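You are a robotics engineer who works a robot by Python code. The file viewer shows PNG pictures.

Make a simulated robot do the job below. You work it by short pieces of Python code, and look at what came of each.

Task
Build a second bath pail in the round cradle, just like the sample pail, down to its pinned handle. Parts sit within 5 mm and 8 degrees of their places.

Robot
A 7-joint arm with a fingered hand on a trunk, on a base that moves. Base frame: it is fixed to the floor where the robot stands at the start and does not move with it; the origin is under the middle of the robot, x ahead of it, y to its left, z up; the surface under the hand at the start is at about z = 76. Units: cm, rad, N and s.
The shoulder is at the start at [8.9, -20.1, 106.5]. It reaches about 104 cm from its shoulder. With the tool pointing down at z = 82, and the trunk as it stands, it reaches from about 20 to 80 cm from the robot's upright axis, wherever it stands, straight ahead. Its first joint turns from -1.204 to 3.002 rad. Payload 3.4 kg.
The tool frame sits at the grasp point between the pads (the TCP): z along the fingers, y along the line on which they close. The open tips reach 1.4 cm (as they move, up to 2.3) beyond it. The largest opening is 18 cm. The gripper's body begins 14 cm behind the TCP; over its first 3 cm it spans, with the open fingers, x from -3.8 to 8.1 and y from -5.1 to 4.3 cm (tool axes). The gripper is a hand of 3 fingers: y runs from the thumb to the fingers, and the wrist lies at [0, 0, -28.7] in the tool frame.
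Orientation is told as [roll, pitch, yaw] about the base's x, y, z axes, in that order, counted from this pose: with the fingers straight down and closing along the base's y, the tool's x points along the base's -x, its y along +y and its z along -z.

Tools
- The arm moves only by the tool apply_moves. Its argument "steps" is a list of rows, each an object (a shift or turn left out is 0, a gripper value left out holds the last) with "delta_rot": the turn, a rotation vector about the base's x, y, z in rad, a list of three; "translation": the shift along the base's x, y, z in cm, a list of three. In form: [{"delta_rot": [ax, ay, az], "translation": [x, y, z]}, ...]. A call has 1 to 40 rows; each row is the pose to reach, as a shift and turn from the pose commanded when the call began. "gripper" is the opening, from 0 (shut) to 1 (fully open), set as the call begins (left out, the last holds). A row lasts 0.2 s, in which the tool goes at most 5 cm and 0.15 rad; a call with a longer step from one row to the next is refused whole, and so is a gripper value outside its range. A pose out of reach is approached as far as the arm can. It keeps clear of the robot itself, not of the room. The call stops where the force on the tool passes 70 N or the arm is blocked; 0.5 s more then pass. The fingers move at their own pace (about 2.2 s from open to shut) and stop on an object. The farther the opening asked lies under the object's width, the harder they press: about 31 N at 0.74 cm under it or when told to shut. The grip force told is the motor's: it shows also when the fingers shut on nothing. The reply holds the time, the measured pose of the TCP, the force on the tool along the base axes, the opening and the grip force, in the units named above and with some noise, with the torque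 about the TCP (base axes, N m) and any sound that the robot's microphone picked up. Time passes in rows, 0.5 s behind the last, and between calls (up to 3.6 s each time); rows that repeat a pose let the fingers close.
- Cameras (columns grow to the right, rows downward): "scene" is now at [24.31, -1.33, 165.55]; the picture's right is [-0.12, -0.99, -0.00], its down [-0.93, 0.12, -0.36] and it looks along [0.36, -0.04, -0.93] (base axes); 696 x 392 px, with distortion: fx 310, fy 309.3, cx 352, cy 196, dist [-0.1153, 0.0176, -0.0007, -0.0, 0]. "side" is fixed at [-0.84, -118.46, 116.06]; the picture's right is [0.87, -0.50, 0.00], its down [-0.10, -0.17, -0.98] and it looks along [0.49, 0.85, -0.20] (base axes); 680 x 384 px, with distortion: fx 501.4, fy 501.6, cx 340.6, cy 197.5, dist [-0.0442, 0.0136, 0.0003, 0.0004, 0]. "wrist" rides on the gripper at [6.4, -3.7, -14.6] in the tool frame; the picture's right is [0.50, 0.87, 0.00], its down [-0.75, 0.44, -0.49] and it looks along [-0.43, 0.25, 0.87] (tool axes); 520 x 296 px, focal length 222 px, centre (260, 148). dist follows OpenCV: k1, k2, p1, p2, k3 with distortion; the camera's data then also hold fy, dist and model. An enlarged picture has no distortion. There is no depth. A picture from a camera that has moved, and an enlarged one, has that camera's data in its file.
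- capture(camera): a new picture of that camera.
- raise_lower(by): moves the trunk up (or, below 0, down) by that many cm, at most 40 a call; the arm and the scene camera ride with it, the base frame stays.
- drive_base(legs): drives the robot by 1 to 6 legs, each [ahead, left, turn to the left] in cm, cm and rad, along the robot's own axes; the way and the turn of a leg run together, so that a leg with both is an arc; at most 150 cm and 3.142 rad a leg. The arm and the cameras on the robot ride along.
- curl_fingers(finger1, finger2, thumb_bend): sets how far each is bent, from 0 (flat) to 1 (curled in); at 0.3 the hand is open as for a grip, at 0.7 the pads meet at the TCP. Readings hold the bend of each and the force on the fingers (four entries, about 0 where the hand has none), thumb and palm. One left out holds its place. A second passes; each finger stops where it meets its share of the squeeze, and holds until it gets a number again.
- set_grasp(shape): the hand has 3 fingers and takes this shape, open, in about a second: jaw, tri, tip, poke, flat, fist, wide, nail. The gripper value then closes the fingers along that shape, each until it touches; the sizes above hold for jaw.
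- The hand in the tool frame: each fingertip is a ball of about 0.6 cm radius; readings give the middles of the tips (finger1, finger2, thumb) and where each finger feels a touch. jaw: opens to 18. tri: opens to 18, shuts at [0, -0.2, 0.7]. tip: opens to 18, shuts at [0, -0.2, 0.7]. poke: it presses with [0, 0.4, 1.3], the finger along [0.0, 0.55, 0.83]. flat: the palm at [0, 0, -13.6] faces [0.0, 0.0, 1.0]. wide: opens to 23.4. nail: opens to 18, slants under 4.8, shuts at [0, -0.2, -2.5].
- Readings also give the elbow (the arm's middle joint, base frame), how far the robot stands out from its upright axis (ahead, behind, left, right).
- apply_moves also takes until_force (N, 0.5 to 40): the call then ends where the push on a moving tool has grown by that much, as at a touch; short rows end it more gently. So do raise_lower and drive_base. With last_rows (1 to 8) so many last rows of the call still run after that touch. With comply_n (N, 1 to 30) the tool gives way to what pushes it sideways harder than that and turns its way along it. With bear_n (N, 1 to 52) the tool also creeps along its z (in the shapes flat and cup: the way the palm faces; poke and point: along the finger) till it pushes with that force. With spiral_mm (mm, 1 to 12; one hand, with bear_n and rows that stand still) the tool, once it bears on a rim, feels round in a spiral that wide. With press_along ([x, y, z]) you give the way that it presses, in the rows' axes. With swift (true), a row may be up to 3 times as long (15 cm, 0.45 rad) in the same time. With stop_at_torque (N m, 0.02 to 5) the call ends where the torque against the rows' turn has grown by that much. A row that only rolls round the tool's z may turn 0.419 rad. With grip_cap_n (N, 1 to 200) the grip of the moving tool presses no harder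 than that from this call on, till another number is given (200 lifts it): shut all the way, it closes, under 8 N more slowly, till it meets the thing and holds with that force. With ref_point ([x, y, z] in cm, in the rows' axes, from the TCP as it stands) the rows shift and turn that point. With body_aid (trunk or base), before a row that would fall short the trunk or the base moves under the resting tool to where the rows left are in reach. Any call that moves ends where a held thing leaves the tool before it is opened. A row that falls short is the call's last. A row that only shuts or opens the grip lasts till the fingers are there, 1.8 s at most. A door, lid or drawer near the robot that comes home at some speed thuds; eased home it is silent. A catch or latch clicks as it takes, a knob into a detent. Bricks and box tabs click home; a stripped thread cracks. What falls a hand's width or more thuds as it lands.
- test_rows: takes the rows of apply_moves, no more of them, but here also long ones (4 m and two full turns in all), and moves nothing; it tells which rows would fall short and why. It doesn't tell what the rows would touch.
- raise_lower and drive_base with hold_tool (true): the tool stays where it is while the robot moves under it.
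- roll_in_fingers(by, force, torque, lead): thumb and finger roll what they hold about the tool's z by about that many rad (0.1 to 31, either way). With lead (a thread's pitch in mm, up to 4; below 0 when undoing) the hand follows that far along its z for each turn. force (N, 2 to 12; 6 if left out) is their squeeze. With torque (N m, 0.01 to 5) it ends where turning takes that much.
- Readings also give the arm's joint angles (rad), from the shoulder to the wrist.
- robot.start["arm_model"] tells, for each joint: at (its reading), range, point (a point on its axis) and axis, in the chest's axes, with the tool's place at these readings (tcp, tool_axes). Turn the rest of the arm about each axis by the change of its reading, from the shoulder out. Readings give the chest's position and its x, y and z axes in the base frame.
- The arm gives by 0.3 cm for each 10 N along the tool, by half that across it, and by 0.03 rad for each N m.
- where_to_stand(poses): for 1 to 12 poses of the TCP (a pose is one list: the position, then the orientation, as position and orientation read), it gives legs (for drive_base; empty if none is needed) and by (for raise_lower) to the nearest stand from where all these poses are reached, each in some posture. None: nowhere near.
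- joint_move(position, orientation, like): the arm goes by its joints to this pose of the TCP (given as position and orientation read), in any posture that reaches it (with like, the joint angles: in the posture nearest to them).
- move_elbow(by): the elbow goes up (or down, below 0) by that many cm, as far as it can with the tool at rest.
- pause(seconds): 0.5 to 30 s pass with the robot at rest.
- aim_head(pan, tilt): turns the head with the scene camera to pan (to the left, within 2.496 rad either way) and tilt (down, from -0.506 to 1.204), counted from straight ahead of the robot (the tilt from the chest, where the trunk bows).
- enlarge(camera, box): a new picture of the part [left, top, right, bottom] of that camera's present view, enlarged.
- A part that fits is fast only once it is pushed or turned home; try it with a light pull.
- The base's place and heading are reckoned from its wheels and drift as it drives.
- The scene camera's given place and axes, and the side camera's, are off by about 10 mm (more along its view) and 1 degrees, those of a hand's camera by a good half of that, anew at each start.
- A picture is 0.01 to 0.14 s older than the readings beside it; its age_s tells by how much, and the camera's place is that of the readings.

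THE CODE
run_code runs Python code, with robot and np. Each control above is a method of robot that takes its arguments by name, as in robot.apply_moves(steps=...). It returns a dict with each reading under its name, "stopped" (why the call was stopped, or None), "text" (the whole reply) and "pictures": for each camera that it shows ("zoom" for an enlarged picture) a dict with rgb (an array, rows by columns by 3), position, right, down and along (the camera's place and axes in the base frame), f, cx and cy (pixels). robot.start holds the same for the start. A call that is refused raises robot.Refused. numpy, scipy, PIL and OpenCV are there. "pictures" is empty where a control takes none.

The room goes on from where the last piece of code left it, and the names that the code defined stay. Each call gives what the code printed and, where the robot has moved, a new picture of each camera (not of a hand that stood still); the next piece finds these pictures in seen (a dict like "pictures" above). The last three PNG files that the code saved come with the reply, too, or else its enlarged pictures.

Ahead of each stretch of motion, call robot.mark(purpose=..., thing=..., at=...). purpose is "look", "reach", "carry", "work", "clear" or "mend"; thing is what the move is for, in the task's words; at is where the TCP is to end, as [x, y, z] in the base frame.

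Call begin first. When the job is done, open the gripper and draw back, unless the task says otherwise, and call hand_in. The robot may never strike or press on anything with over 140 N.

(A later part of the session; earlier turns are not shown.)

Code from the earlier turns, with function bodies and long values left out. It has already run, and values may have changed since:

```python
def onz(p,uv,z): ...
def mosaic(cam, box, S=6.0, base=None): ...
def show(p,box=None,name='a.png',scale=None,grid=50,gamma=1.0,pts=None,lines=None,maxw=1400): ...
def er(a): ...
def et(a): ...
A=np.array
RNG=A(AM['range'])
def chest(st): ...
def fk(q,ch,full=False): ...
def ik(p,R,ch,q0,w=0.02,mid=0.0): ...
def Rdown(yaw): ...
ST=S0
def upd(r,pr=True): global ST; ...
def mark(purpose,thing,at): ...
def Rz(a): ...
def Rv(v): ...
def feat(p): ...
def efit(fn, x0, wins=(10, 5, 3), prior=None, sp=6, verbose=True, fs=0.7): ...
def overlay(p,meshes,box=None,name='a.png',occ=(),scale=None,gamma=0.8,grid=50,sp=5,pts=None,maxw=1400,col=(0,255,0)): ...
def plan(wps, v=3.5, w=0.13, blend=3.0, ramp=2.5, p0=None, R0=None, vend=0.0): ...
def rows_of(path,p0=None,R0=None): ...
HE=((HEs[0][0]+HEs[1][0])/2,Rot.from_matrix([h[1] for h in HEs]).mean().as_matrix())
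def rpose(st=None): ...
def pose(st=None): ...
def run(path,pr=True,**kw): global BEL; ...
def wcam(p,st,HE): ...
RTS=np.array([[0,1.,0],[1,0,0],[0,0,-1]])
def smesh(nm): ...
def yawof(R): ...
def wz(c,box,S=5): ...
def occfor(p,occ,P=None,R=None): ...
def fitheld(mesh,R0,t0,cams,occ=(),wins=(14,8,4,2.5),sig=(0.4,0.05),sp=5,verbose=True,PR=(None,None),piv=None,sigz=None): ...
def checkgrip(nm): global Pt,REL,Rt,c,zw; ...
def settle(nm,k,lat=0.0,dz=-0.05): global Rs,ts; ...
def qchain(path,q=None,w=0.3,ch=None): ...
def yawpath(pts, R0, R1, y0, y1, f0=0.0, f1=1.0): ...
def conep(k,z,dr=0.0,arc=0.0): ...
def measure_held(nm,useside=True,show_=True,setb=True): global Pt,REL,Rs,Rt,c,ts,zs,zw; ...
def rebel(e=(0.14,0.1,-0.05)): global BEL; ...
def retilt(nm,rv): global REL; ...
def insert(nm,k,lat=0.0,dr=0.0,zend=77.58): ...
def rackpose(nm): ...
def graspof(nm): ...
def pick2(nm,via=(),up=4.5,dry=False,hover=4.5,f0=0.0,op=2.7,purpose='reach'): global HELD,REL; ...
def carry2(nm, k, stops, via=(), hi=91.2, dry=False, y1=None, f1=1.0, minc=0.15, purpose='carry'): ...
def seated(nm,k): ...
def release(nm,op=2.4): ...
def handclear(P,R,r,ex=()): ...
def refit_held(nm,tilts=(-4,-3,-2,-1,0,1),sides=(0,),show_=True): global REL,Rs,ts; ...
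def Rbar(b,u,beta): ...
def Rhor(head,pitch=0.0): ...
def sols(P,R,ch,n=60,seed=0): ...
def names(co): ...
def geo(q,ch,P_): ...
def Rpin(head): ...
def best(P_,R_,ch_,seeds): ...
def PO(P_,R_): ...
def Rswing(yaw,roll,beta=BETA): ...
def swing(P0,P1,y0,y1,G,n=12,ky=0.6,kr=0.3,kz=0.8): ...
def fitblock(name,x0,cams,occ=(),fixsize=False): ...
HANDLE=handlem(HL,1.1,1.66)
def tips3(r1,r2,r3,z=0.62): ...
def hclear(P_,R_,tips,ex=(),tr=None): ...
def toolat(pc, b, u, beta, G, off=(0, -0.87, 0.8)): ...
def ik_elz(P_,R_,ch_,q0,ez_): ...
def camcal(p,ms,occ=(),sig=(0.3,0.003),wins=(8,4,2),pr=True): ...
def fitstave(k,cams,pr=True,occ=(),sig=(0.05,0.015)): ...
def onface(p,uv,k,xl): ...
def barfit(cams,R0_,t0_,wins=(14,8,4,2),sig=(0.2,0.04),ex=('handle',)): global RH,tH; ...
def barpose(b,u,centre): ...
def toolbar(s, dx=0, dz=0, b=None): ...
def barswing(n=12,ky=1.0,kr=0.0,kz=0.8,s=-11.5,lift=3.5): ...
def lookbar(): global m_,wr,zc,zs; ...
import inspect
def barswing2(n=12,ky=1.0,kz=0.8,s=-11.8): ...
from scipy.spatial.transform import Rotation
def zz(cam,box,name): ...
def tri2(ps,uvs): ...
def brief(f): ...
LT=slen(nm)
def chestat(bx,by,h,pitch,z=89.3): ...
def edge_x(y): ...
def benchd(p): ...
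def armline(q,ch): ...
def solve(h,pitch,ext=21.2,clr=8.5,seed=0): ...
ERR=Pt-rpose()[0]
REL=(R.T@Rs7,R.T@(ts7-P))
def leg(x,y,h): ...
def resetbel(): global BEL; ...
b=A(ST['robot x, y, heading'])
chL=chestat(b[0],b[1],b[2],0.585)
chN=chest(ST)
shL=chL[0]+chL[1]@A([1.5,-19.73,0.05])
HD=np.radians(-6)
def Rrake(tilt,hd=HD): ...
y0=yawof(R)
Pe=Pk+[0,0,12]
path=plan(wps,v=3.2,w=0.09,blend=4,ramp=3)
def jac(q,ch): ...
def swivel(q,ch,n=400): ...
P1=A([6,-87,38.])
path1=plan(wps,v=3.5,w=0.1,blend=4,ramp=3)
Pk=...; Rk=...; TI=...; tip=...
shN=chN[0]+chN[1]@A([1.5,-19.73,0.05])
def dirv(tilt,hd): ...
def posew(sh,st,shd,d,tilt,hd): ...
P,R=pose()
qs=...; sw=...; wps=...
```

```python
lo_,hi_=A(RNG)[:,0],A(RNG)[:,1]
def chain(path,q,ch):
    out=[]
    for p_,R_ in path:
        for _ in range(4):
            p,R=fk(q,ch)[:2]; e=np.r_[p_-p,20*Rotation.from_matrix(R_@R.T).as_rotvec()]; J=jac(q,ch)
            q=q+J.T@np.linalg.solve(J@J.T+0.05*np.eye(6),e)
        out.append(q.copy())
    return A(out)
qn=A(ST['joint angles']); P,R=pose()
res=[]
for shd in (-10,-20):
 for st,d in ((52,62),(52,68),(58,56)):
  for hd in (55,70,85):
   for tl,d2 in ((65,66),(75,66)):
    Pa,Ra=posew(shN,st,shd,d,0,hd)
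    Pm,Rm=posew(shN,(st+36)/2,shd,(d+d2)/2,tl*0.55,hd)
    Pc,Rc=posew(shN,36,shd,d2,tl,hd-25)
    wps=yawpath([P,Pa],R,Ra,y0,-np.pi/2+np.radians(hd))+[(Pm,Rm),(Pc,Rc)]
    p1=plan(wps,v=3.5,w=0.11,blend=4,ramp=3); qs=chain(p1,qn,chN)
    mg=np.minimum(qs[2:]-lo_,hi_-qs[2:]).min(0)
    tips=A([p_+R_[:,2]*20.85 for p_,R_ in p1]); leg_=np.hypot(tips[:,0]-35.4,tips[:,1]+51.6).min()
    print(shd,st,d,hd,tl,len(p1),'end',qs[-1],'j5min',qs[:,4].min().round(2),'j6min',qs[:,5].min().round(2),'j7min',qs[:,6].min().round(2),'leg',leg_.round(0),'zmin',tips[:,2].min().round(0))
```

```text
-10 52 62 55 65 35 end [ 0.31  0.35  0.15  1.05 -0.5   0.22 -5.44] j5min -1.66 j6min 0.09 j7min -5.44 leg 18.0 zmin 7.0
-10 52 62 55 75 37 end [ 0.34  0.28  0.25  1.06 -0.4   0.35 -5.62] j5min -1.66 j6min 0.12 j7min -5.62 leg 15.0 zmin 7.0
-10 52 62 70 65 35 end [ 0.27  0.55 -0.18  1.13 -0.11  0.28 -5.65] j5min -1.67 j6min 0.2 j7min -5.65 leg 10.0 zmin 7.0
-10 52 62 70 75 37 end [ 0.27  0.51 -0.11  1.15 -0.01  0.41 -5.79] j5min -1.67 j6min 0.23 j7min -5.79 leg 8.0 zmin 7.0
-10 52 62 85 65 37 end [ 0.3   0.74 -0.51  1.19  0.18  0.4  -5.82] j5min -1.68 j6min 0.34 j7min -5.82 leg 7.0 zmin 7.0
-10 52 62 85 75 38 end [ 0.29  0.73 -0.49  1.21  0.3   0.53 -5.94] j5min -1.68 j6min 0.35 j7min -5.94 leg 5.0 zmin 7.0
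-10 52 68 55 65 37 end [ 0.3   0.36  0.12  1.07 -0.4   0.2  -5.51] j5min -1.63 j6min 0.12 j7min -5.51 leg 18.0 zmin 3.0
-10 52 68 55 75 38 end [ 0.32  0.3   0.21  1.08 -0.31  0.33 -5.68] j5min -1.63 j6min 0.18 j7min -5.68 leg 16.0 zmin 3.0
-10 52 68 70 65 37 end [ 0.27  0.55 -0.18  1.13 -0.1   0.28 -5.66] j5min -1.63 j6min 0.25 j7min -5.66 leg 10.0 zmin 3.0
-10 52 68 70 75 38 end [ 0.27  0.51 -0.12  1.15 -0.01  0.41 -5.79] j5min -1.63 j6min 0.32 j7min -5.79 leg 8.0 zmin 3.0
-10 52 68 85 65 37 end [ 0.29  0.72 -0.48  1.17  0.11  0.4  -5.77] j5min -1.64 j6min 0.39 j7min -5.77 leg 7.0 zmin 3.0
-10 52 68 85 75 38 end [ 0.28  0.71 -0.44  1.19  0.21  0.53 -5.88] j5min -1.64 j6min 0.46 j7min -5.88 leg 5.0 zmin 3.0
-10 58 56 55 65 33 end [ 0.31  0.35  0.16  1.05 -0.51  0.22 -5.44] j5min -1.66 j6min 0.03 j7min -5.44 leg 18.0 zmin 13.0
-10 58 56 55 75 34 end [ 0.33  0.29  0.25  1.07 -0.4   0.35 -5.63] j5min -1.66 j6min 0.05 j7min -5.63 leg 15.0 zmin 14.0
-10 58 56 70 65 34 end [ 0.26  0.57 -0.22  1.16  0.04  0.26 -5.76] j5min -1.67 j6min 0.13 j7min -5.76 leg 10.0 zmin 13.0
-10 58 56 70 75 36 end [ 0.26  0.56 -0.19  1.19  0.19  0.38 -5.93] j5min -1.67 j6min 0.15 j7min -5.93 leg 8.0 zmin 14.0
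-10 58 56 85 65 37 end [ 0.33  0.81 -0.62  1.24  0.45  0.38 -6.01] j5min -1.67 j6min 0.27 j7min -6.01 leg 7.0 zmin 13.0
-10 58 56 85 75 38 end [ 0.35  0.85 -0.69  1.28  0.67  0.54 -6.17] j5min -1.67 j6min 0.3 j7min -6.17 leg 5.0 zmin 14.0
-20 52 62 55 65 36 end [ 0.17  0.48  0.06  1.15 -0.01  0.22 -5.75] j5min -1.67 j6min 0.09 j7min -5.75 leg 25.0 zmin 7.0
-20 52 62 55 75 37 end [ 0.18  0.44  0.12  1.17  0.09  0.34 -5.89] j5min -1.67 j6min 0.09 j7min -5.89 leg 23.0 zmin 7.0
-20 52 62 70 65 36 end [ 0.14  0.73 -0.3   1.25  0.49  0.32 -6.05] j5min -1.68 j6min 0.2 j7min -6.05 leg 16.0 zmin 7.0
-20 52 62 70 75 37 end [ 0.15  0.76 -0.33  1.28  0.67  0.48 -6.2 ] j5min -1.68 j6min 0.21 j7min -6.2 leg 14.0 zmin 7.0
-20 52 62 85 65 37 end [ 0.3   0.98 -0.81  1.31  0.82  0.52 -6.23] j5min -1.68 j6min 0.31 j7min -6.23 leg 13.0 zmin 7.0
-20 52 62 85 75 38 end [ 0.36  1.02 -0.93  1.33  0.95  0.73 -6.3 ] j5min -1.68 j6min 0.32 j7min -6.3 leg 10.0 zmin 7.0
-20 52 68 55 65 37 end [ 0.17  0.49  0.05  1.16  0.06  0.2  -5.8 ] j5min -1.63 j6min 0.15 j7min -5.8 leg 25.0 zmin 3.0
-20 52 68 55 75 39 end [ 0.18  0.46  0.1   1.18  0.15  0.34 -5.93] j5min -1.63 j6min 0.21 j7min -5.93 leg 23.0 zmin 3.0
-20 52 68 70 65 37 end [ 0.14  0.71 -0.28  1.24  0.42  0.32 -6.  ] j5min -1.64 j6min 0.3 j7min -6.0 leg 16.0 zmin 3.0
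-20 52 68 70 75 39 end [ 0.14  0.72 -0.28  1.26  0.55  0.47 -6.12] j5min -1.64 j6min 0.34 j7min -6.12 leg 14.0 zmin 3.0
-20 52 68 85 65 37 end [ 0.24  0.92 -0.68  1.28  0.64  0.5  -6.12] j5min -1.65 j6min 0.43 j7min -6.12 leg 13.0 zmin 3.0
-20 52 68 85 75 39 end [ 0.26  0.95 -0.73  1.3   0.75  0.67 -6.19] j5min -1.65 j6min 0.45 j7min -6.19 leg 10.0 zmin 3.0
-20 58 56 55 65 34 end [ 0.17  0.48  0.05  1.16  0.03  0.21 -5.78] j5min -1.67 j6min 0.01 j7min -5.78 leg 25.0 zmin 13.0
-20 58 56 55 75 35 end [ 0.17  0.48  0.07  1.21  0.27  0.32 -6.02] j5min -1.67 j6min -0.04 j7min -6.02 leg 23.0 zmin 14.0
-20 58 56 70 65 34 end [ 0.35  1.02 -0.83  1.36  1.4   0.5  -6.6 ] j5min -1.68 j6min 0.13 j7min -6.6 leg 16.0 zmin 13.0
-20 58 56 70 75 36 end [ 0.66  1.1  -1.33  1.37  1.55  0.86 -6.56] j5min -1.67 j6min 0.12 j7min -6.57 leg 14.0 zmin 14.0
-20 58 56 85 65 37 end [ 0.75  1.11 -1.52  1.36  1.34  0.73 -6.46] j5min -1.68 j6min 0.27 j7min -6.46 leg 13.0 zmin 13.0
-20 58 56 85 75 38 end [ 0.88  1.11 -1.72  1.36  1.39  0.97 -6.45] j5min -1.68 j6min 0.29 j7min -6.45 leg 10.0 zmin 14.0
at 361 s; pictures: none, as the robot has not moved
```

```python
def Rrake(tilt,hd=HD): return Rz(hd)@Rv(A([0,-tilt,0]))@Rdown(np.pi/2)
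def clr(q,ch,tipx=88.0,droop=0.07):
    p,R,sh,el,e2,wc=armline(q,ch); tip=p+R[:,2]*20.85; d=A([tipx-tip[0],-88-tip[1],0])
    return round(min(benchd(sh+d+t*(el-sh)) for t in np.linspace(0,1,30)),1)
best=[]
for shd in (-10,-18):
 for st,d in ((52,63),(50,66)):
  for hd in (55,65,75):
    Pa,Ra=posew(shN,st,shd,d,0,hd)
    Pm,Rm=posew(shN,(st+36)/2,shd,66,38,hd)
    Pc,Rc=posew(shN,36,shd,67,68,hd-30)
    Pd,Rd=posew(shN,33,shd/2-6,71,70,-6)
    wps=yawpath([P,Pa],R,Ra,y0,np.pi/2+np.radians(hd)-2*np.pi)+[(Pm,Rm),(Pc,Rc),(Pd,Rd)]
    p1=plan(wps,v=3.5,w=0.11,blend=4,ramp=3); qs=chain(p1,qn,chN)
    tips=A([p_+R_[:,2]*20.85 for p_,R_ in p1]); leg_=np.hypot(tips[:,0]-35.4,tips[:,1]+51.6).min()
    t=robot.test_rows(steps=rows_of(p1[:40]))['text'].split('\n')[0][:70]
    print(shd,st,d,hd,len(p1),'end',qs[-1],'j5',qs[:,4].min().round(2),'j6',qs[:,5].min().round(2),'j7',qs[:,6].min().round(2),qs[:,6].max().round(2),'leg',leg_.round(0),'zmin',tips[:,2].min().round(0),armline(qs[-1],chN)[3],t)
```

```text
-10 52 63 55 41 end [ 0.69  0.08  0.95  0.73 -0.33  0.29 -3.02] j5 -1.66 j6 0.11 j7 -3.02 -0.43 leg 18.0 zmin 6.0 [-23.37 -82.78  57.36] every row is in reach
-10 52 63 65 43 end [ 0.66  0.09  0.86  0.77 -0.12  0.25 -3.14] j5 -1.65 j6 0.19 j7 -3.14 -0.58 leg 14.0 zmin 6.0 [-24.13 -83.9   57.1 ] every row is in reach
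-10 52 63 75 45 end [ 0.63  0.1   0.8   0.82  0.07  0.22 -3.26] j5 -1.65 j6 0.17 j7 -3.26 -0.63 leg 9.0 zmin 6.0 [-24.71 -84.85  56.93] every row is in reach
-10 50 66 55 42 end [ 0.69  0.08  0.96  0.72 -0.34  0.29 -3.01] j5 -1.66 j6 0.12 j7 -3.01 -0.46 leg 18.0 zmin 3.0 [-23.32 -82.72  57.37] every row is in reach
-10 50 66 65 44 end [ 0.66  0.09  0.87  0.77 -0.15  0.25 -3.12] j5 -1.65 j6 0.2 j7 -3.12 -0.6 leg 14.0 zmin 3.0 [-24.04 -83.76  57.13] every row is in reach
-10 50 66 75 46 end [ 0.64  0.1   0.81  0.81  0.03  0.22 -3.24] j5 -1.65 j6 0.18 j7 -3.24 -0.63 leg 9.0 zmin 3.0 [-24.59 -84.65  56.96] every row is in reach
-18 52 63 55 42 end [ 0.6   0.12  0.8   0.79 -0.04  0.24 -3.13] j5 -1.67 j6 0.13 j7 -3.13 -0.54 leg 24.0 zmin 6.0 [-24.92 -86.34  56.86] every row is in reach
-18 52 63 65 43 end [ 0.56  0.14  0.72  0.86  0.23  0.2  -3.32] j5 -1.66 j6 0.16 j7 -3.32 -0.62 leg 20.0 zmin 6.0 [-25.65 -87.72  56.76] every row is in reach
-18 52 63 75 45 end [ 0.53  0.16  0.67  0.92  0.54  0.16 -3.56] j5 -1.65 j6 0.13 j7 -3.56 -0.63 leg 15.0 zmin 6.0 [-26.29 -89.13  56.74] every row is in reach
-18 50 66 55 43 end [ 0.61  0.12  0.82  0.78 -0.08  0.25 -3.1 ] j5 -1.66 j6 0.15 j7 -3.1 -0.57 leg 24.0 zmin 3.0 [-24.79 -86.12  56.89] every row is in reach
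-18 50 66 65 44 end [ 0.57  0.14  0.74  0.84  0.16  0.21 -3.26] j5 -1.66 j6 0.17 j7 -3.26 -0.63 leg 20.0 zmin 3.0 [-25.46 -87.34  56.78] every row is in reach
-18 50 66 75 46 end [ 0.54  0.15  0.69  0.89  0.4   0.17 -3.45] j5 -1.65 j6 0.15 j7 -3.45 -0.63 leg 15.0 zmin 3.0 [-26.02 -88.51  56.73] every row is in reach
at 361 s; pictures: scene, wrist, side
```

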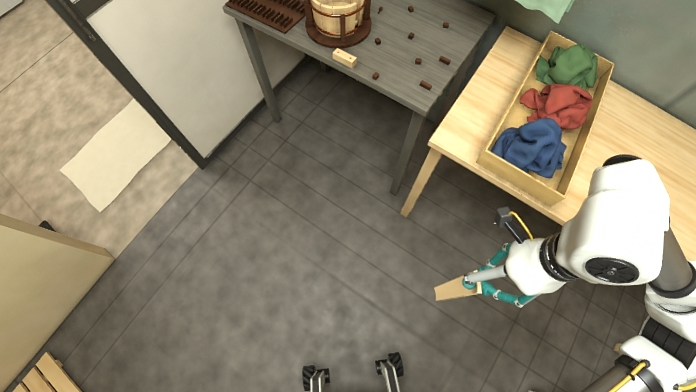

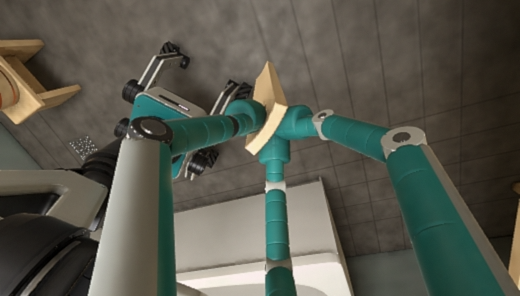

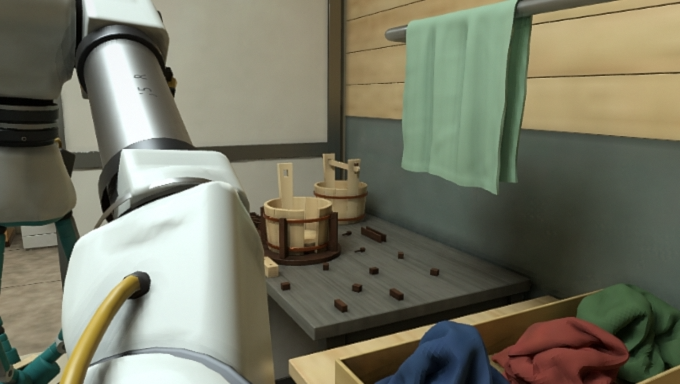

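```python
hd=58
Pa,Ra=posew(shN,50,-10,63,0,hd)
Pm,Rm=posew(shN,43,-8,66,38,hd)
Pc,Rc=posew(shN,36,-5,68,66,hd-30)
Pd,Rd=posew(shN,33.5,0,71.5,70,-8)
wps=yawpath([P,A([3,-88,50]),Pa],R,Ra,y0,np.pi/2+np.radians(hd)-2*np.pi)+[(Pm,Rm),(Pc,Rc),(Pd,Rd)]
p1=plan(wps,v=4.0,w=0.125,blend=4,ramp=3); qs=chain(p1,qn,chN); print(len(p1))
print(robot.test_rows(steps=rows_of(p1))['text'])
def benchclr(q,ch):
    p,R,sh,el,e2,wc=armline(q,ch)
    pts=[(sh+t*(el-sh),7) for t in np.linspace(0,1,10)]+[(el+t*(wc-el),7.5) for t in np.linspace(0,1,10)]+[(wc,9.5),(p-R[:,2]*15,9),(p+R@A([7.5,-4.3,-15]),3.5)]
    return min(benchd(a)-r_ for a,r_ in pts)
for i in list(range(0,len(p1),3))+[len(p1)-1]: print(p1[i][0],qs[i],'tip',p1[i][0]+p1[i][1][:,2]*20.85,'xtilt',round(p1[i][1][2,0],2),'clr',round(benchclr(qs[i],chN),1))
```

```text
38
every row is in reach
fingertips at the last pose, as now bent (base frame): [[34.1, -89.8, 25.1], [34.1, -89.2, 25.1], [34.7, -89.6, 26.4]]
[ -3.75 -72.16  92.61] [ 2.47  1.23 -1.36  1.95 -1.07  2.   -0.62] tip [ -5.44 -70.36  71.91] xtilt -0.02 clr 29.0
[ -2.39 -75.35  84.03] [ 2.36  1.43 -1.42  2.09 -1.2   1.88 -0.6 ] tip [ -3.65 -73.59  63.29] xtilt -0.02 clr 28.7
[ -0.66 -79.4   73.13] [ 2.22  1.64 -1.55  2.2  -1.4   1.69 -0.6 ] tip [ -1.39 -77.79  52.35] xtilt -0.01 clr 21.6
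[  1.07 -83.46  62.22] [ 2.08  1.76 -1.73  2.18 -1.6   1.44 -0.56] tip [  0.71 -82.12  41.42] xtilt -0.01 clr 15.9
[  2.83 -87.5   51.32] [ 1.96  1.76 -1.93  2.06 -1.74  1.15 -0.47] tip [  2.77 -86.51  30.49] xtilt -0.01 clr 14.2
[  7.53 -90.44  40.98] [ 1.86  1.59 -2.11  1.76 -1.7   0.86 -0.4 ] tip [  7.56 -89.84  20.14] xtilt -0.01 clr 10.3
[ 12.66 -93.2   30.77] [ 1.67  1.34 -2.22  1.37 -1.39  0.57 -0.46] tip [ 12.69 -92.99   9.92] xtilt -0.0 clr 9.7
[ 17.34 -89.21  24.94] [ 1.33  1.22 -2.02  1.16 -0.89  0.3  -0.85] tip [ 19.65 -85.53   4.55] xtilt -0.0 clr 12.1
[ 20.9  -79.74  24.01] [ 0.67  1.07 -1.16  1.13 -0.38  0.16 -1.65] tip [ 26.93 -70.09   6.54] xtilt 0.0 clr 18.1
[ 25.41 -77.48  25.5 ] [ 0.35  0.75 -0.45  1.08 -0.32  0.11 -2.06] tip [ 36.75 -66.43  11.94] xtilt 0.03 clr 23.4
[ 30.05 -77.48  27.65] [ 0.39  0.35  0.08  0.97 -0.38  0.19 -2.41] tip [ 46.27 -68.15  18.46] xtilt 0.01 clr 27.9
[ 32.37 -83.77  26.6 ] [ 0.58  0.06  0.6   0.87 -0.4   0.19 -2.8 ] tip [ 51.43 -80.52  18.79] xtilt 0.01 clr 31.3
[ 33.84 -89.53  25.34] [ 0.83 -0.    1.07  0.7  -0.35  0.3  -3.2 ] tip [ 53.28 -91.81  18.16] xtilt 0.0 clr 32.7
[ 33.96 -90.    25.24] [ 0.85  0.    1.11  0.68 -0.34  0.31 -3.23] tip [ 53.36 -92.73  18.11] xtilt -0.0 clr 32.7
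at 361 s; pictures: scene, wrist, side
```

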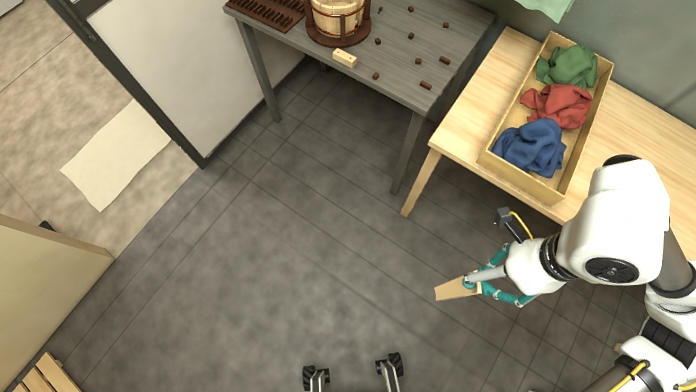

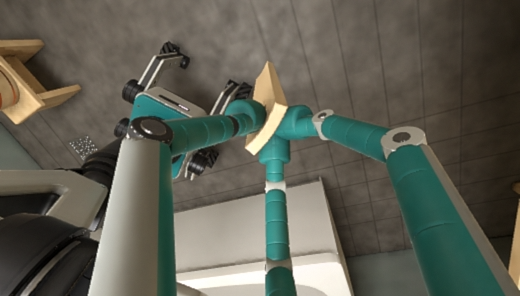

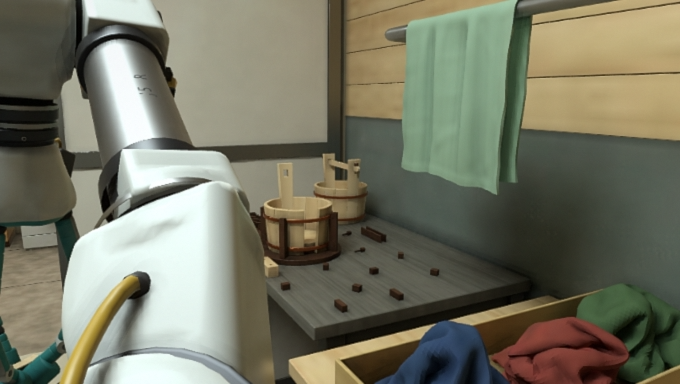

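```python
Pd,Rd=posew(shN,33.5,-3,71.5,68,-6)
wps=yawpath([P,A([3,-88,52]),Pa+[0,0,4]],R,Ra,y0,np.pi/2+np.radians(hd)-2*np.pi)+[(Pm+[0,0,3],Rm),(Pc,Rc),(Pd,Rd)]
p1=plan(wps,v=3.9,w=0.12,blend=4,ramp=3); qs=chain(p1,qn,chN); print(len(p1),qs[-1],min((p_+R_[:,2]*20.85)[2] for p_,R_ in p1),min(benchclr(q_,chN) for q_ in qs))
t=robot.test_rows(steps=rows_of(p1))['text']; print(t)
if 'every row' in t and len(p1)<=40:
    mark('mend','handle',Pd)
    run(p1); print(ST['text'])
```

```text
38 [ 0.8   0.03  1.04  0.67 -0.37  0.27 -3.14] 8.26123838755743 7.638037839241459
every row is in reach
fingertips at the last pose, as now bent (base frame): [[33.8, -90.9, 24.1], [33.8, -90.3, 24.1], [34.4, -90.7, 25.5]]
t 370.0 stop None 
 pos [33.44, -90.62, 24.42] ori [-1.184, 0.002, 1.466] F [0.3, -0.5, 0.0] M [-0.02, 0.02, 0.02] w 1.1 gf 14.0 
 tips [[0.32, 0.13, 0.5], [-0.29, 0.12, 0.46], [0.01, -1.25, 0.58]] ff [8.4, 8.8, 0.1, 0.1, 15.8, 0.0] 
 q [0.838, 0.0, 1.192, 0.672, -0.642, 0.312, -3.004] elbow [-18.56, -78.93, 59.55]
 extra {'touch': [[0.26, -0.21, 0.76], [-0.29, -0.17, 0.72], [0.09, -1.23, 0.62]], "joints allow a turn about the tool's z of": [6.283, 0.0]}
clock: 370.0
position: [33.44, -90.62, 24.42]
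orientation: [-1.184, 0.002, 1.466]
wrist_force: [0.3, -0.5, 0.0]
moment: [-0.02, 0.02, 0.02]
grip_width: 1.1
finger_force: 14.0
shape: wide
bend: [0.71, 0.71, 0.66]
finger forces: [8.4, 8.8, 0.1, 0.1, 15.8, 0.0]
fingertips: [[0.32, 0.13, 0.5], [-0.29, 0.12, 0.46], [0.01, -1.25, 0.58]]
touch: [[0.26, -0.21, 0.76], [-0.29, -0.17, 0.72], [0.09, -1.23, 0.62]]
joint angles: [0.838, 0.0, 1.192, 0.672, -0.642, 0.312, -3.004]
elbow: [-18.56, -78.93, 59.55]
joints allow a turn about the tool's z of: [6.283, 0.0]
trunk travel left (down, up): [-6.3, 47.9]
robot x, y, heading: [-56.41, -80.19, 0.689]
stands out: [64.8, 28.8, 26.5, 67.0]
chest position: [-45.86, -72.05, 95.65]
chest axes: [[0.6936, 0.5711, -0.439], [-0.6341, 0.7732, 0.004], [0.3417, 0.2756, 0.8985]]
head pan, tilt: [-0.126, 1.194]
at 370 s; pictures: scene, wrist, side
```

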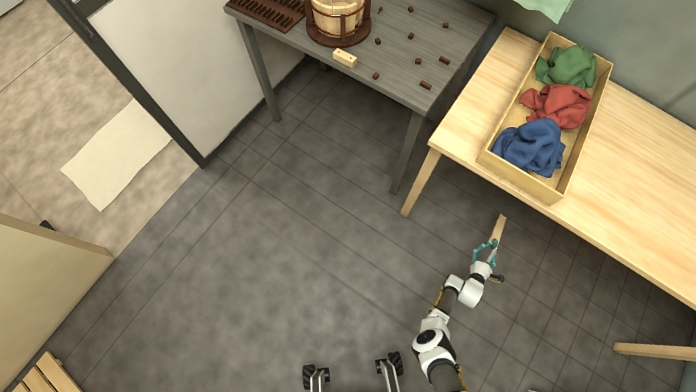

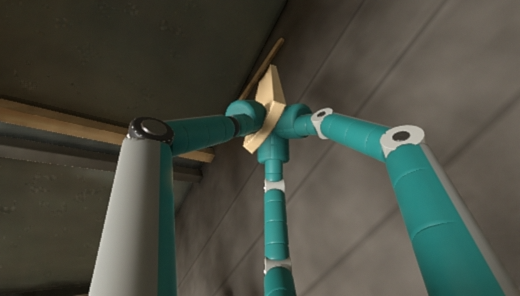

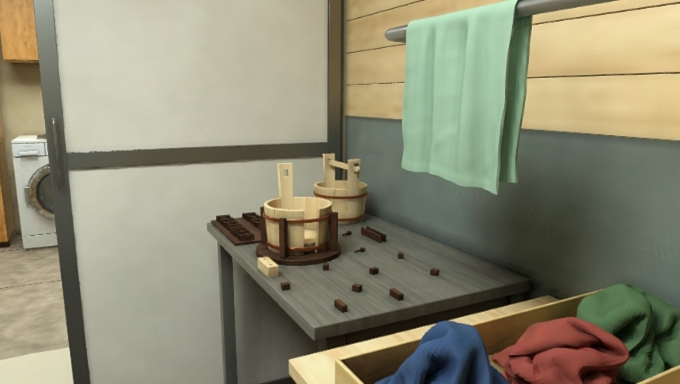

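```python
resetbel(); Pt,Rt=pose()
wr=wcam(mosaic('wrist',[0,0,520,296],S=2.5),ST,HE)
zw=wz(wr,[205,25,325,180],S=6)
SM=smesh('F5')
Rs,ts=fitheld(SM,Rt@REL[0],Pt+Rt@REL[1],[zw],occ=[],wins=(20,12,6,3,2),sig=(0.1,0.06),sigz=0.1,PR=(Pt,Rt),piv=[0,0,LT-1])
print('in hand',Rt.T@(ts-Pt),np.degrees(Rotation.from_matrix(Rt.T@Rs@RTS).as_rotvec()),'tip',ts)
overlay(zw,[SM.moved(Rs,ts)],name='a.png',maxw=900,gamma=0.6)
show(wr,name='b.png',gamma=0.55,maxw=1300)
```

```text
n [326] med 0.22 in1px 0.90
in hand [-0.29  0.46 20.72] [-3.38 -1.08  1.13] tip [ 52.61 -92.87  16.  ]
a.png box [0, 0, 720, 930] scale 1.075
b.png box [0, 0, 1300, 740] scale 1.000
at 370 s; pictures: a.png, b.png
```

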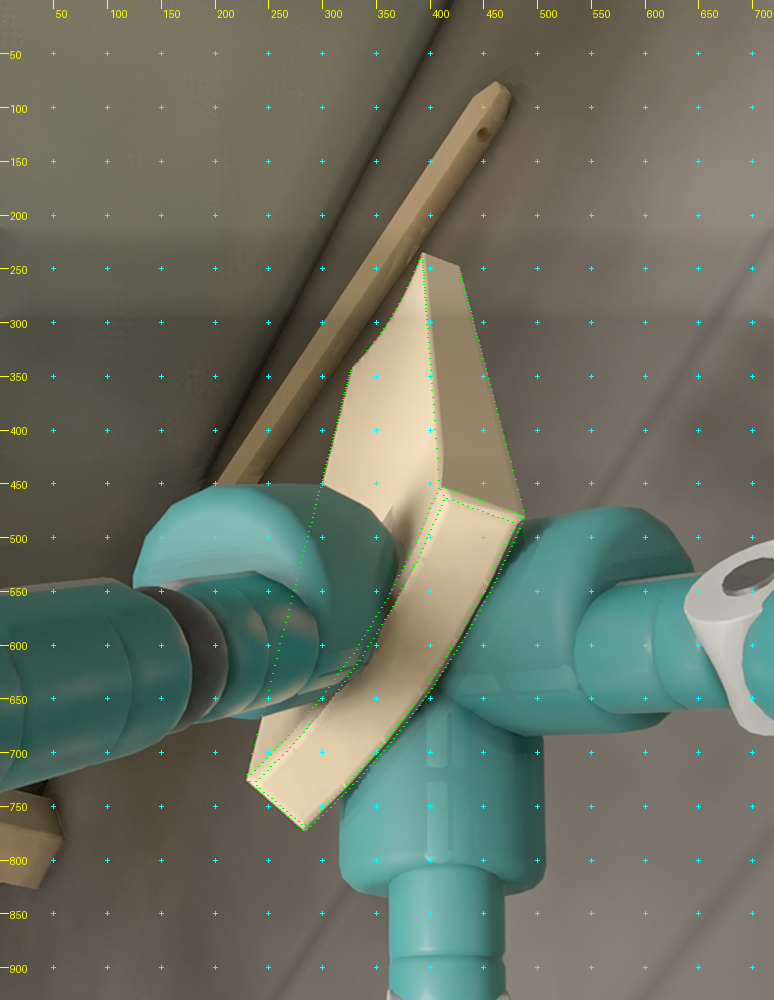

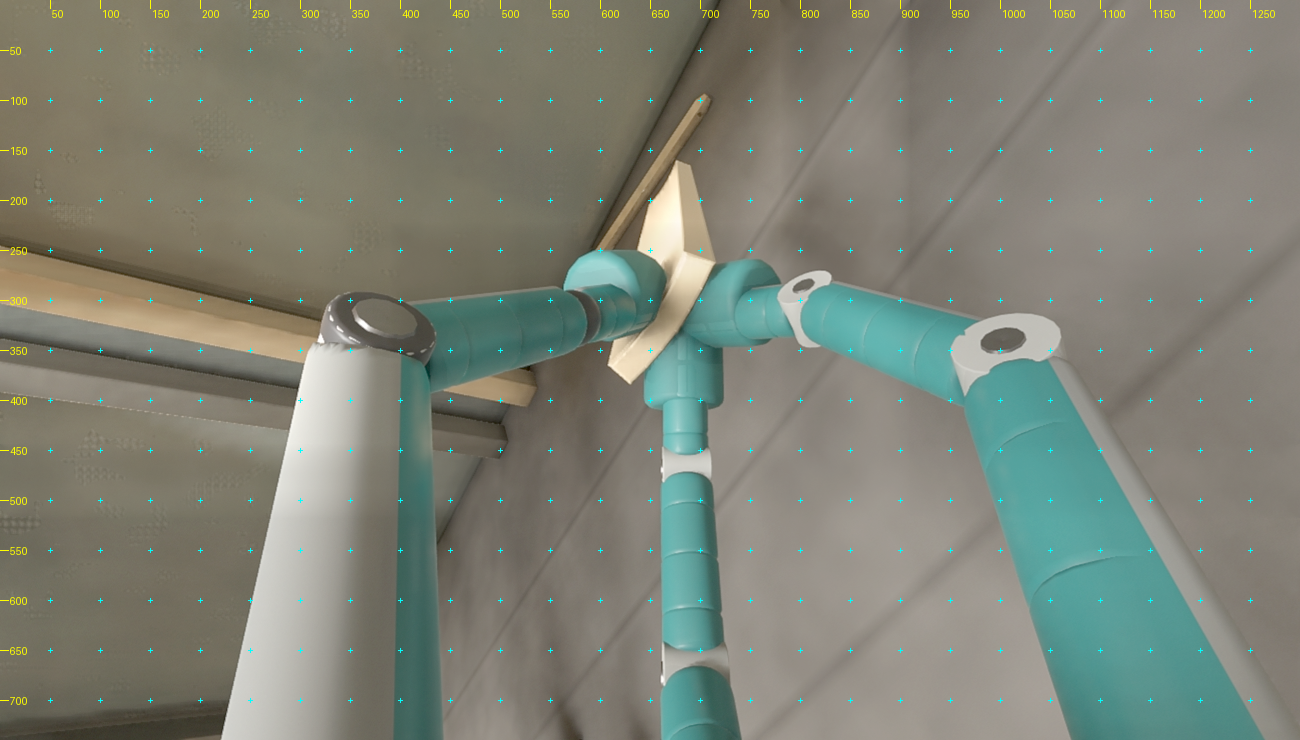

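```python
REL=(Rt.T@Rs,Rt.T@(ts-Pt))
e1=onz(zw,(467,82),0.55); e2=onz(zw,(217,484),0.8); print(e1,e2)
for uv in ((412,0),(300,268),(195,480)): print('wall',onz(zw,uv,0))
print('wall',onz(wr,(722,0),0),onz(wr,(440,540),0),'leg',onz(wr,(536,378),0),onz(wr,(527,406),0))
brief(efit); brief(fitheld); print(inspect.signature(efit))
```

```text
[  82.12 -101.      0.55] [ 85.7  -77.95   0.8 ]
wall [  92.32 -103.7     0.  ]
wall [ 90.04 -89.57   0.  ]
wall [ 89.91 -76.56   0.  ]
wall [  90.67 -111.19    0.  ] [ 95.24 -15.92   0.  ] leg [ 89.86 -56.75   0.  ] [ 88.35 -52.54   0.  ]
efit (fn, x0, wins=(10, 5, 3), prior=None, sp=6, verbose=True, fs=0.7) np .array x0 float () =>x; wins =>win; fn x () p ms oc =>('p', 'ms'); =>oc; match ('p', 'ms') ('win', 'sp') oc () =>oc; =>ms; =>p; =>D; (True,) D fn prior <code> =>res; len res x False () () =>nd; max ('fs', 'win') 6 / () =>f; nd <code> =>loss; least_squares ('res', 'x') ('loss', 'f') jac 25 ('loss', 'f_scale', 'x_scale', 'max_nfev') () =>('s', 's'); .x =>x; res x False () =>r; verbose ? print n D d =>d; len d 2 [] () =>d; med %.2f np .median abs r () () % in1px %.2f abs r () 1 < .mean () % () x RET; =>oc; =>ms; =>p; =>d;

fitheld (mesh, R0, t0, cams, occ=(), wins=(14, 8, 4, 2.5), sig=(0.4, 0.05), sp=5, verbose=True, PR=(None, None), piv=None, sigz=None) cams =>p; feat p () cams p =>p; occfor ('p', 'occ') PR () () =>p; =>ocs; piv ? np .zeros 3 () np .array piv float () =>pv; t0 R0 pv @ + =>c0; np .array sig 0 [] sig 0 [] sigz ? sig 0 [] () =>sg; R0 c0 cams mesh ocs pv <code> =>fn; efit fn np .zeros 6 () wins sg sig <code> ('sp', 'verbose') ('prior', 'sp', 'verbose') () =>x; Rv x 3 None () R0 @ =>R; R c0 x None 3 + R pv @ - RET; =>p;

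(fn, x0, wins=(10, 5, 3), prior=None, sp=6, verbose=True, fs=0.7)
at 370 s; pictures: none, as the robot has not moved
```

```python
def barflat(x,y,a,z=0.55):   # a: heading of the bar's length; countersunk face to its right (+x when it runs along +y)
    b=er(a); return barpose(b,-et(a),[x,y,z])
def floorfit(cams,x0,occ=(),wins=(25,12,6,3,2),z0=0.55,sz=0.15):
    ocs=[]
    for p in cams: feat(p); ocs.append(occfor(p,list(occ),*pose()))
    fn=lambda x:[(p,[HANDLE.moved(*barflat(x0[0]+x[0],x0[1]+x[1],x0[2]+x[2],z0+x[3]))],oc) for p,oc in zip(cams,ocs)]
    x=efit(fn,np.zeros(4),wins,prior=lambda x:x/A([3,3,0.2,sz]),sp=5)
    return A([x0[0]+x[0],x0[1]+x[1],x0[2]+x[2],z0+x[3]])
FB=floorfit([zw],A([84.3,-88.9,np.radians(80)]),occ=[SM.moved(Rs,ts)]); print(FB,np.degrees(FB[2]))
overlay(zw,[HANDLE.moved(*barflat(*FB))],name='a.png',maxw=900,gamma=0.6)
qn=A(ST['joint angles']); chN=chest(ST); b=A(ST['robot x, y, heading'])
chL=chestat(b[0],b[1],b[2],0.58)
def raketip(tip,tilt,hd):
    R_=Rrake(np.radians(tilt),np.radians(hd)); return A(tip)-R_@REL[1],R_
for tilt in (58,61,64):
  for tx in (50,52,53):
    Pk,Rk=raketip([tx,-90,0.55],tilt,-8); q_=chain([(Pk,Rk)]*6,qn,chL)[-1]; print(tilt,tx,q_,np.linalg.norm(fk(q_,chL)[0]-Pk).round(2),clr(q_,chL))
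```

```text
n [244] med 0.62 in1px 0.68
[ 85.44 -89.04   1.31   0.38] 75.1135352399286
a.png box [0, 0, 720, 930] scale 1.075
58 50 [ 1.04  0.04  1.34  0.51 -0.59  0.24 -3.19] 0.0 12.4
58 52 [ 1.09  0.13  1.4   0.35 -0.54  0.28 -3.32] 0.0 11.7
58 53 [ 1.12  0.22  1.45  0.2  -0.49  0.33 -3.43] 0.0 10.7
61 50 [ 1.04  0.11  1.37  0.33 -0.52  0.39 -3.3 ] 0.0 11.3
61 52 [ 1.02  0.22  0.73  0.24  0.37  0.39 -3.57] 0.0 11.9
61 53 [ 0.95  0.29  0.24  0.35  1.14  0.37 -3.84] 0.0 13.0
64 50 [ 0.92  0.22  0.33  0.31  0.84  0.48 -3.63] 0.0 11.9
64 52 [ -8.91  -5.58 -16.59 -27.99 -34.93 -10.88  12.56] 78.01 13.3
64 53 [ 19.57 -21.2   52.87   8.97 -24.15   9.25   5.41] 138.13 13.3
at 370 s; pictures: a.png
```

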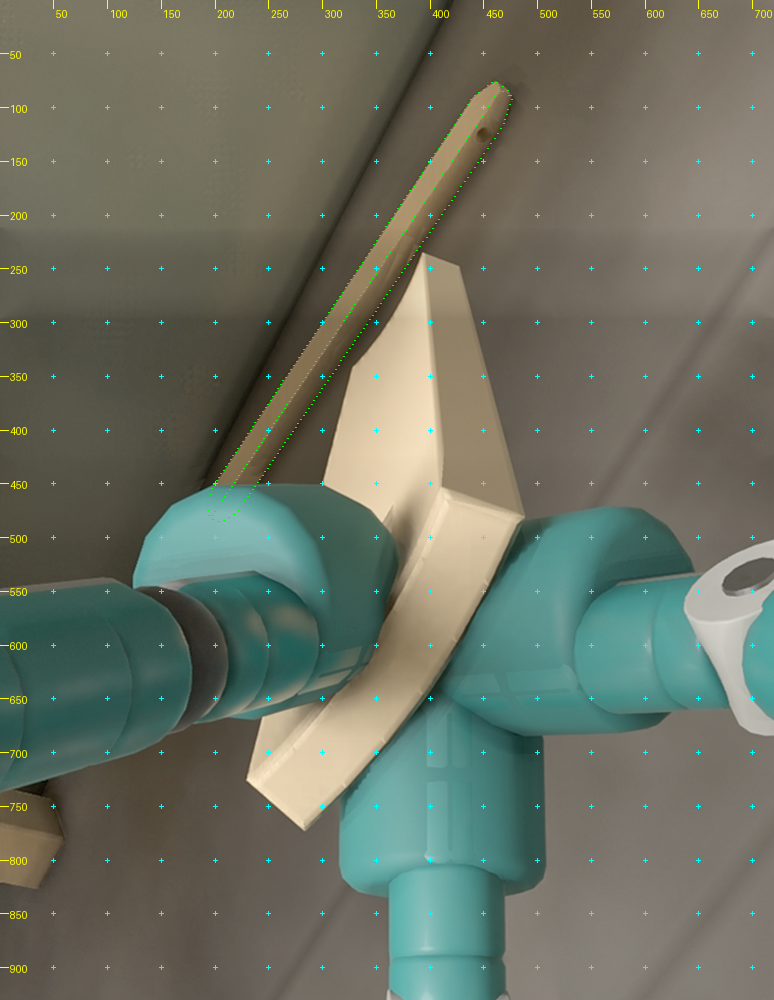

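```python
mark('mend','handle',pose()[0]-[0,0,6.3])
r=robot.raise_lower(by=-6.3); upd(r); resetbel(); print(ST['text'])
qn=A(ST['joint angles']); chN=chest(ST); print(armline(qn,chN)[2:], pose()[0]+pose()[1]@REL[1])
```

```text
t 371.5 stop None 
 pos [33.44, -90.66, 18.41] ori [-1.187, 0.004, 1.465] F [0.3, 0.0, 0.0] M [0.0, 0.01, 0.01] w 1.1 gf 13.8 
 tips [[0.32, 0.13, 0.5], [-0.29, 0.12, 0.46], [0.01, -1.25, 0.58]] ff [8.4, 9.0, 0.0, 0.1, 15.9, 0.1] 
 q [0.876, -0.04, 1.121, 0.791, -0.639, 0.288, -2.902] elbow [-19.06, -77.35, 51.97]
 extra {'touch': [[0.38, -0.22, 0.66], [-0.26, -0.2, 0.71], [0.01, -1.26, 0.58]]}
clock: 371.5
position: [33.44, -90.66, 18.41]
orientation: [-1.187, 0.004, 1.465]
wrist_force: [0.3, 0.0, 0.0]
moment: [0.0, 0.01, 0.01]
grip_width: 1.1
finger_force: 13.8
shape: wide
bend: [0.71, 0.71, 0.66]
finger forces: [8.4, 9.0, 0.0, 0.1, 15.9, 0.1]
fingertips: [[0.32, 0.13, 0.5], [-0.29, 0.12, 0.46], [0.01, -1.25, 0.58]]
touch: [[0.38, -0.22, 0.66], [-0.26, -0.2, 0.71], [0.01, -1.26, 0.58]]
joint angles: [0.876, -0.04, 1.121, 0.791, -0.639, 0.288, -2.902]
elbow: [-19.06, -77.35, 51.97]
trunk travel left (down, up): [0.0, 54.2]
robot x, y, heading: [-56.4, -80.19, 0.689]
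stands out: [64.8, 28.8, 26.5, 66.9]
chest position: [-43.16, -69.77, 89.49]
chest axes: [[0.6412, 0.5288, -0.556], [-0.6341, 0.7732, 0.0041], [0.4321, 0.35, 0.8311]]
head pan, tilt: [-0.126, 1.194]
(array([-29.66, -84.21,  88.61]), array([-22.14, -75.99,  51.76]), array([-19.26, -77.36,  52.06]), array([  6.71, -87.76,  29.49])) [ 52.63 -92.95  10.05]
at 372 s; pictures: scene, wrist, side
```

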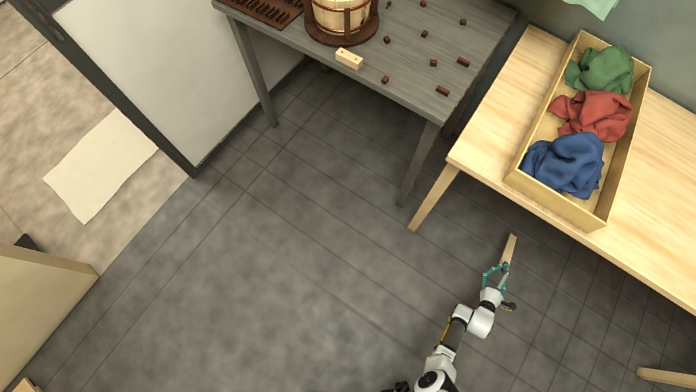

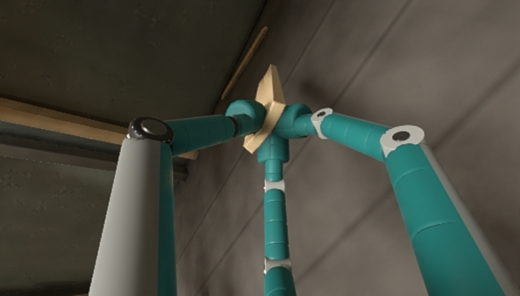

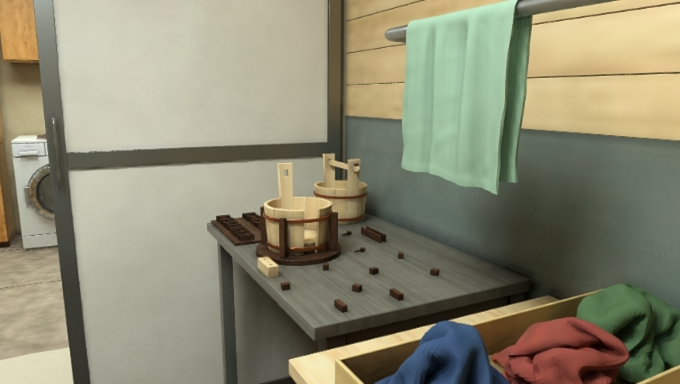

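```python
def chainl(path,q,ch,m=0.0):
    out=[]
    for p_,R_ in path:
        for _ in range(8):
            p,R=fk(q,ch)[:2]; e=np.r_[p_-p,20*Rotation.from_matrix(R_@R.T).as_rotvec()]; J=jac(q,ch)
            dq=J.T@np.linalg.solve(J@J.T+0.05*np.eye(6),e); hit=(q+dq<lo_+m)|(q+dq>hi_-m)
            if hit.any():
                J2=J*(~hit); d0=np.where(hit,np.clip(q+dq,lo_+m,hi_-m)-q,0); dq=d0+J2.T@np.linalg.solve(J2@J2.T+0.05*np.eye(6),e-J@d0)
            q=q+dq*min(1,0.3/np.abs(dq).max())
        out.append(q.copy())
    return A(out)
P,R=pose(); dP=P-fk(qn,chN)[0]; print(dP)
for tilt in (53,56,59):
  for tx in (49,51,53):
    Pk,Rk=raketip([tx,-92,0.55],tilt,-10); Pu,Ru=raketip([tx+0.5,-92,3.4],tilt+3.5,-10)
    pp=plan([(Pu,Ru),(Pk,Rk)],v=1.5,w=0.05,blend=0.3); q_=chainl([(a-dP,b_) for a,b_ in pp],qn,chN)[-1]
    print(tilt,tx,q_,np.linalg.norm(fk(q_,chN)[0]+dP-Pk).round(2),clr(q_,chN,88.3),robot.test_rows(steps=rows_of(pp))['text'].split('\n')[0][:100])
```

```text
[ 0.44 -0.6  -0.69]
53 49 [ 0.97 -0.04  1.17  0.77 -0.69 -0.02 -2.91] 0.0 13.0 every row is in reach
53 51 [ 1.04  0.01  1.27  0.68 -0.7   0.01 -3.  ] 0.0 12.9 every row is in reach
53 53 [ 1.15  0.08  1.52  0.53 -0.97  0.11 -3.  ] 0.0 11.6 every row is in reach
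56 49 [ 1.01 -0.04  1.3   0.7  -0.72  0.12 -3.  ] 0.0 12.3 every row is in reach
56 51 [ 1.1   0.02  1.51  0.57 -0.93  0.19 -3.  ] 0.0 11.6 every row is in reach
56 53 [ 1.23  0.12  1.99  0.41 -1.43  0.32 -3.  ] 1.27 9.2 would fall short: row 6, 7 (row 6: joint 7 at its end (1 is at the shoulder); short by 0.7 cm and 0.
59 49 [ 1.08 -0.01  1.61  0.56 -1.    0.33 -3.  ] 0.0 10.5 every row is in reach
59 51 [ 1.19  0.08  2.01  0.43 -1.42  0.42 -3.  ] 1.39 8.9 would fall short: row 6, 7 (row 6: joint 7 at its end (1 is at the shoulder); short by 1.1 cm and 0.
59 53 [ 1.19  0.12  1.96  0.36 -1.38  0.38 -3.  ] 2.57 9.9 would fall short: row 5, 6, 7, 8 (row 5: joint 7 at its end (1 is at the shoulder); short by 1.0 cm
at 372 s; pictures: scene, wrist, side
```

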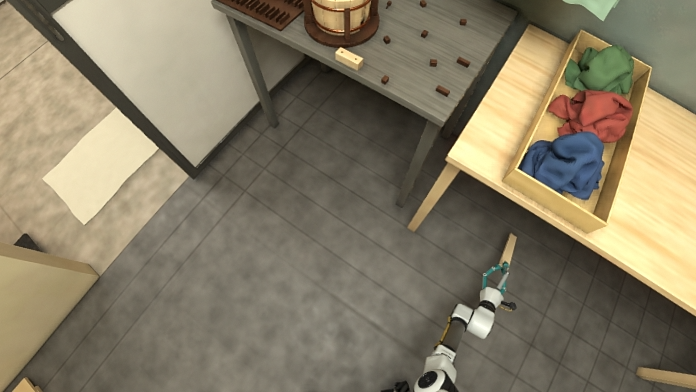

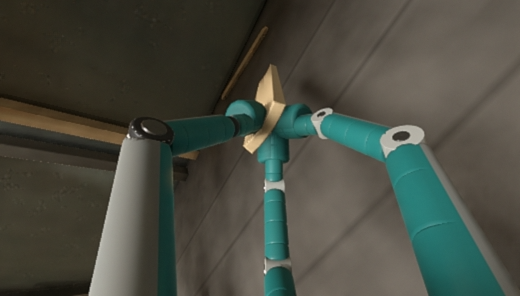

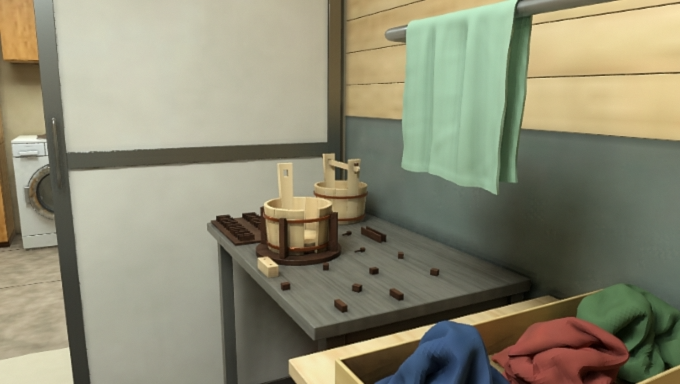

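```python
for ty in (-98,-103):
 for tilt in (55,58):
  for tx in (48,50,51.5):
    Pk,Rk=raketip([tx,ty,0.55],tilt,-12); Pu,Ru=raketip([tx+0.8,ty,3.4],tilt+3.5,-12)
    pp=plan([(Pu,Ru),(Pk,Rk)],v=1.5,w=0.05,blend=0.3); q_=chainl([(a-dP,b_) for a,b_ in pp],qn,chN)[-1]
    print(ty,tilt,tx,q_,np.linalg.norm(fk(q_,chN)[0]+dP-Pk).round(2),clr(q_,chN,88.3),robot.test_rows(steps=rows_of(pp))['text'].split('\n')[0][:100])
```

```text
-98 55 48 [ 0.9   0.    1.16  0.75 -0.65  0.04 -2.87] 0.0 12.7 every row is in reach
-98 55 50 [ 0.97  0.05  1.23  0.66 -0.64  0.07 -2.96] 0.0 12.9 every row is in reach
-98 55 51.5 [ 1.03  0.1   1.32  0.57 -0.7   0.11 -3.  ] 0.0 12.5 every row is in reach
-98 58 48 [ 0.93  0.01  1.26  0.67 -0.61  0.17 -3.  ] 0.0 12.0 every row is in reach
-98 58 50 [ 1.02  0.08  1.42  0.54 -0.78  0.24 -3.  ] 0.0 11.6 every row is in reach
-98 58 51.5 [ 1.16  0.17  2.02  0.38 -1.4   0.39 -3.  ] 0.0 8.9 every row is in reach
-103 55 48 [ 0.81  0.09  1.04  0.71 -0.62  0.05 -2.73] 0.0 13.0 every row is in reach
-103 55 50 [ 0.88  0.14  1.1   0.61 -0.62  0.08 -2.81] 0.0 13.2 every row is in reach
-103 55 51.5 [ 0.94  0.18  1.16  0.52 -0.61  0.1  -2.89] 0.0 13.0 every row is in reach
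-103 58 48 [ 0.86  0.09  1.17  0.62 -0.6   0.18 -2.87] 0.0 12.3 every row is in reach
-103 58 50 [ 0.92  0.15  1.22  0.51 -0.58  0.21 -2.96] 0.0 12.4 every row is in reach
-103 58 51.5 [ 1.    0.22  1.4   0.37 -0.74  0.27 -3.  ] 0.0 11.4 every row is in reach
at 372 s; pictures: scene, wrist, side
```

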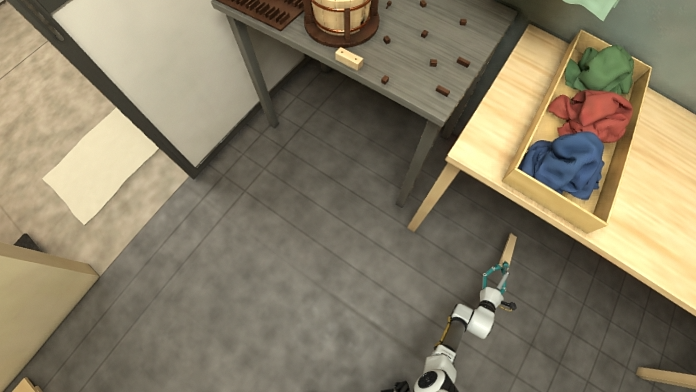

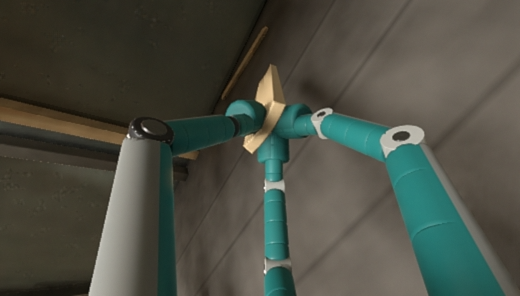

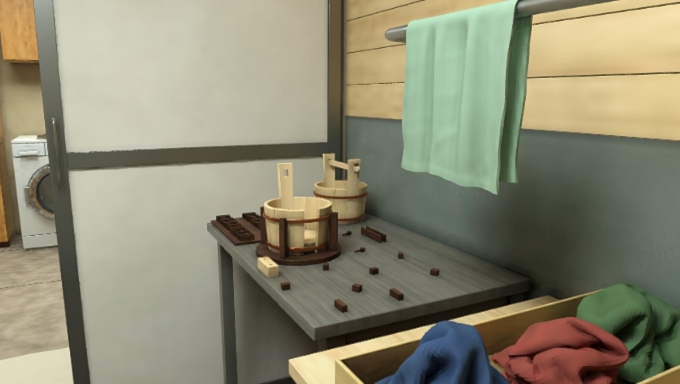

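```python
Pu,Ru=raketip([51.5,-103,5.0],62,-12)
pp=plan([(Pu,Ru)],v=2.0,w=0.06)
mark('mend','handle',Pu+[27,13,0])
run(pp,pr=False); print(ST['stopped'],ST['joint angles'],rpose()[0]+ERR-Pu)
r=robot.aim_head(pan=-1.15,tilt=1.12); upd(r,False)
b=A(ST['robot x, y, heading']); tip=pose()[0]+pose()[1]@REL[1]
nb=er(FB[2]-np.pi/2); TIPT=A([FB[0],FB[1],0])+nb*3.4; print(TIPT)
d=TIPT-nb*10-tip
r=robot.drive_base(legs=[leg(b[0]+d[0],b[1]+d[1],b[2])]); upd(r); resetbel(); print(ST['robot x, y, heading'],pose()[0]+pose()[1]@REL[1])
```

```text
None [0.897, 0.099, 1.187, 0.639, -0.597, 0.215, -2.906] [-0.01  0.13 -0.21]
[ 88.73 -89.92   0.  ]
t 377.3 stop None 
 pos [61.01, -83.48, 15.08] ori [-1.078, -0.002, 1.356] F [-0.3, 0.2, 0.5] M [0.0, 0.02, 0.04] w 1.1 gf 13.4 
 tips [[0.32, 0.13, 0.5], [-0.29, 0.12, 0.46], [0.01, -1.25, 0.58]] ff [9.1, 9.2, 0.0, 0.1, 16.4, 0.0] 
 q [0.897, 0.098, 1.189, 0.644, -0.599, 0.211, -2.906] elbow [12.15, -65.8, 52.78]
 extra {'touch': [[0.35, -0.19, 0.8], [-0.31, -0.2, 0.74], [0.0, -1.21, 0.64]]}
[-29.28, -64.75, 0.686] [ 78.93 -87.56   4.69]
at 377 s; pictures: scene, wrist, side
```

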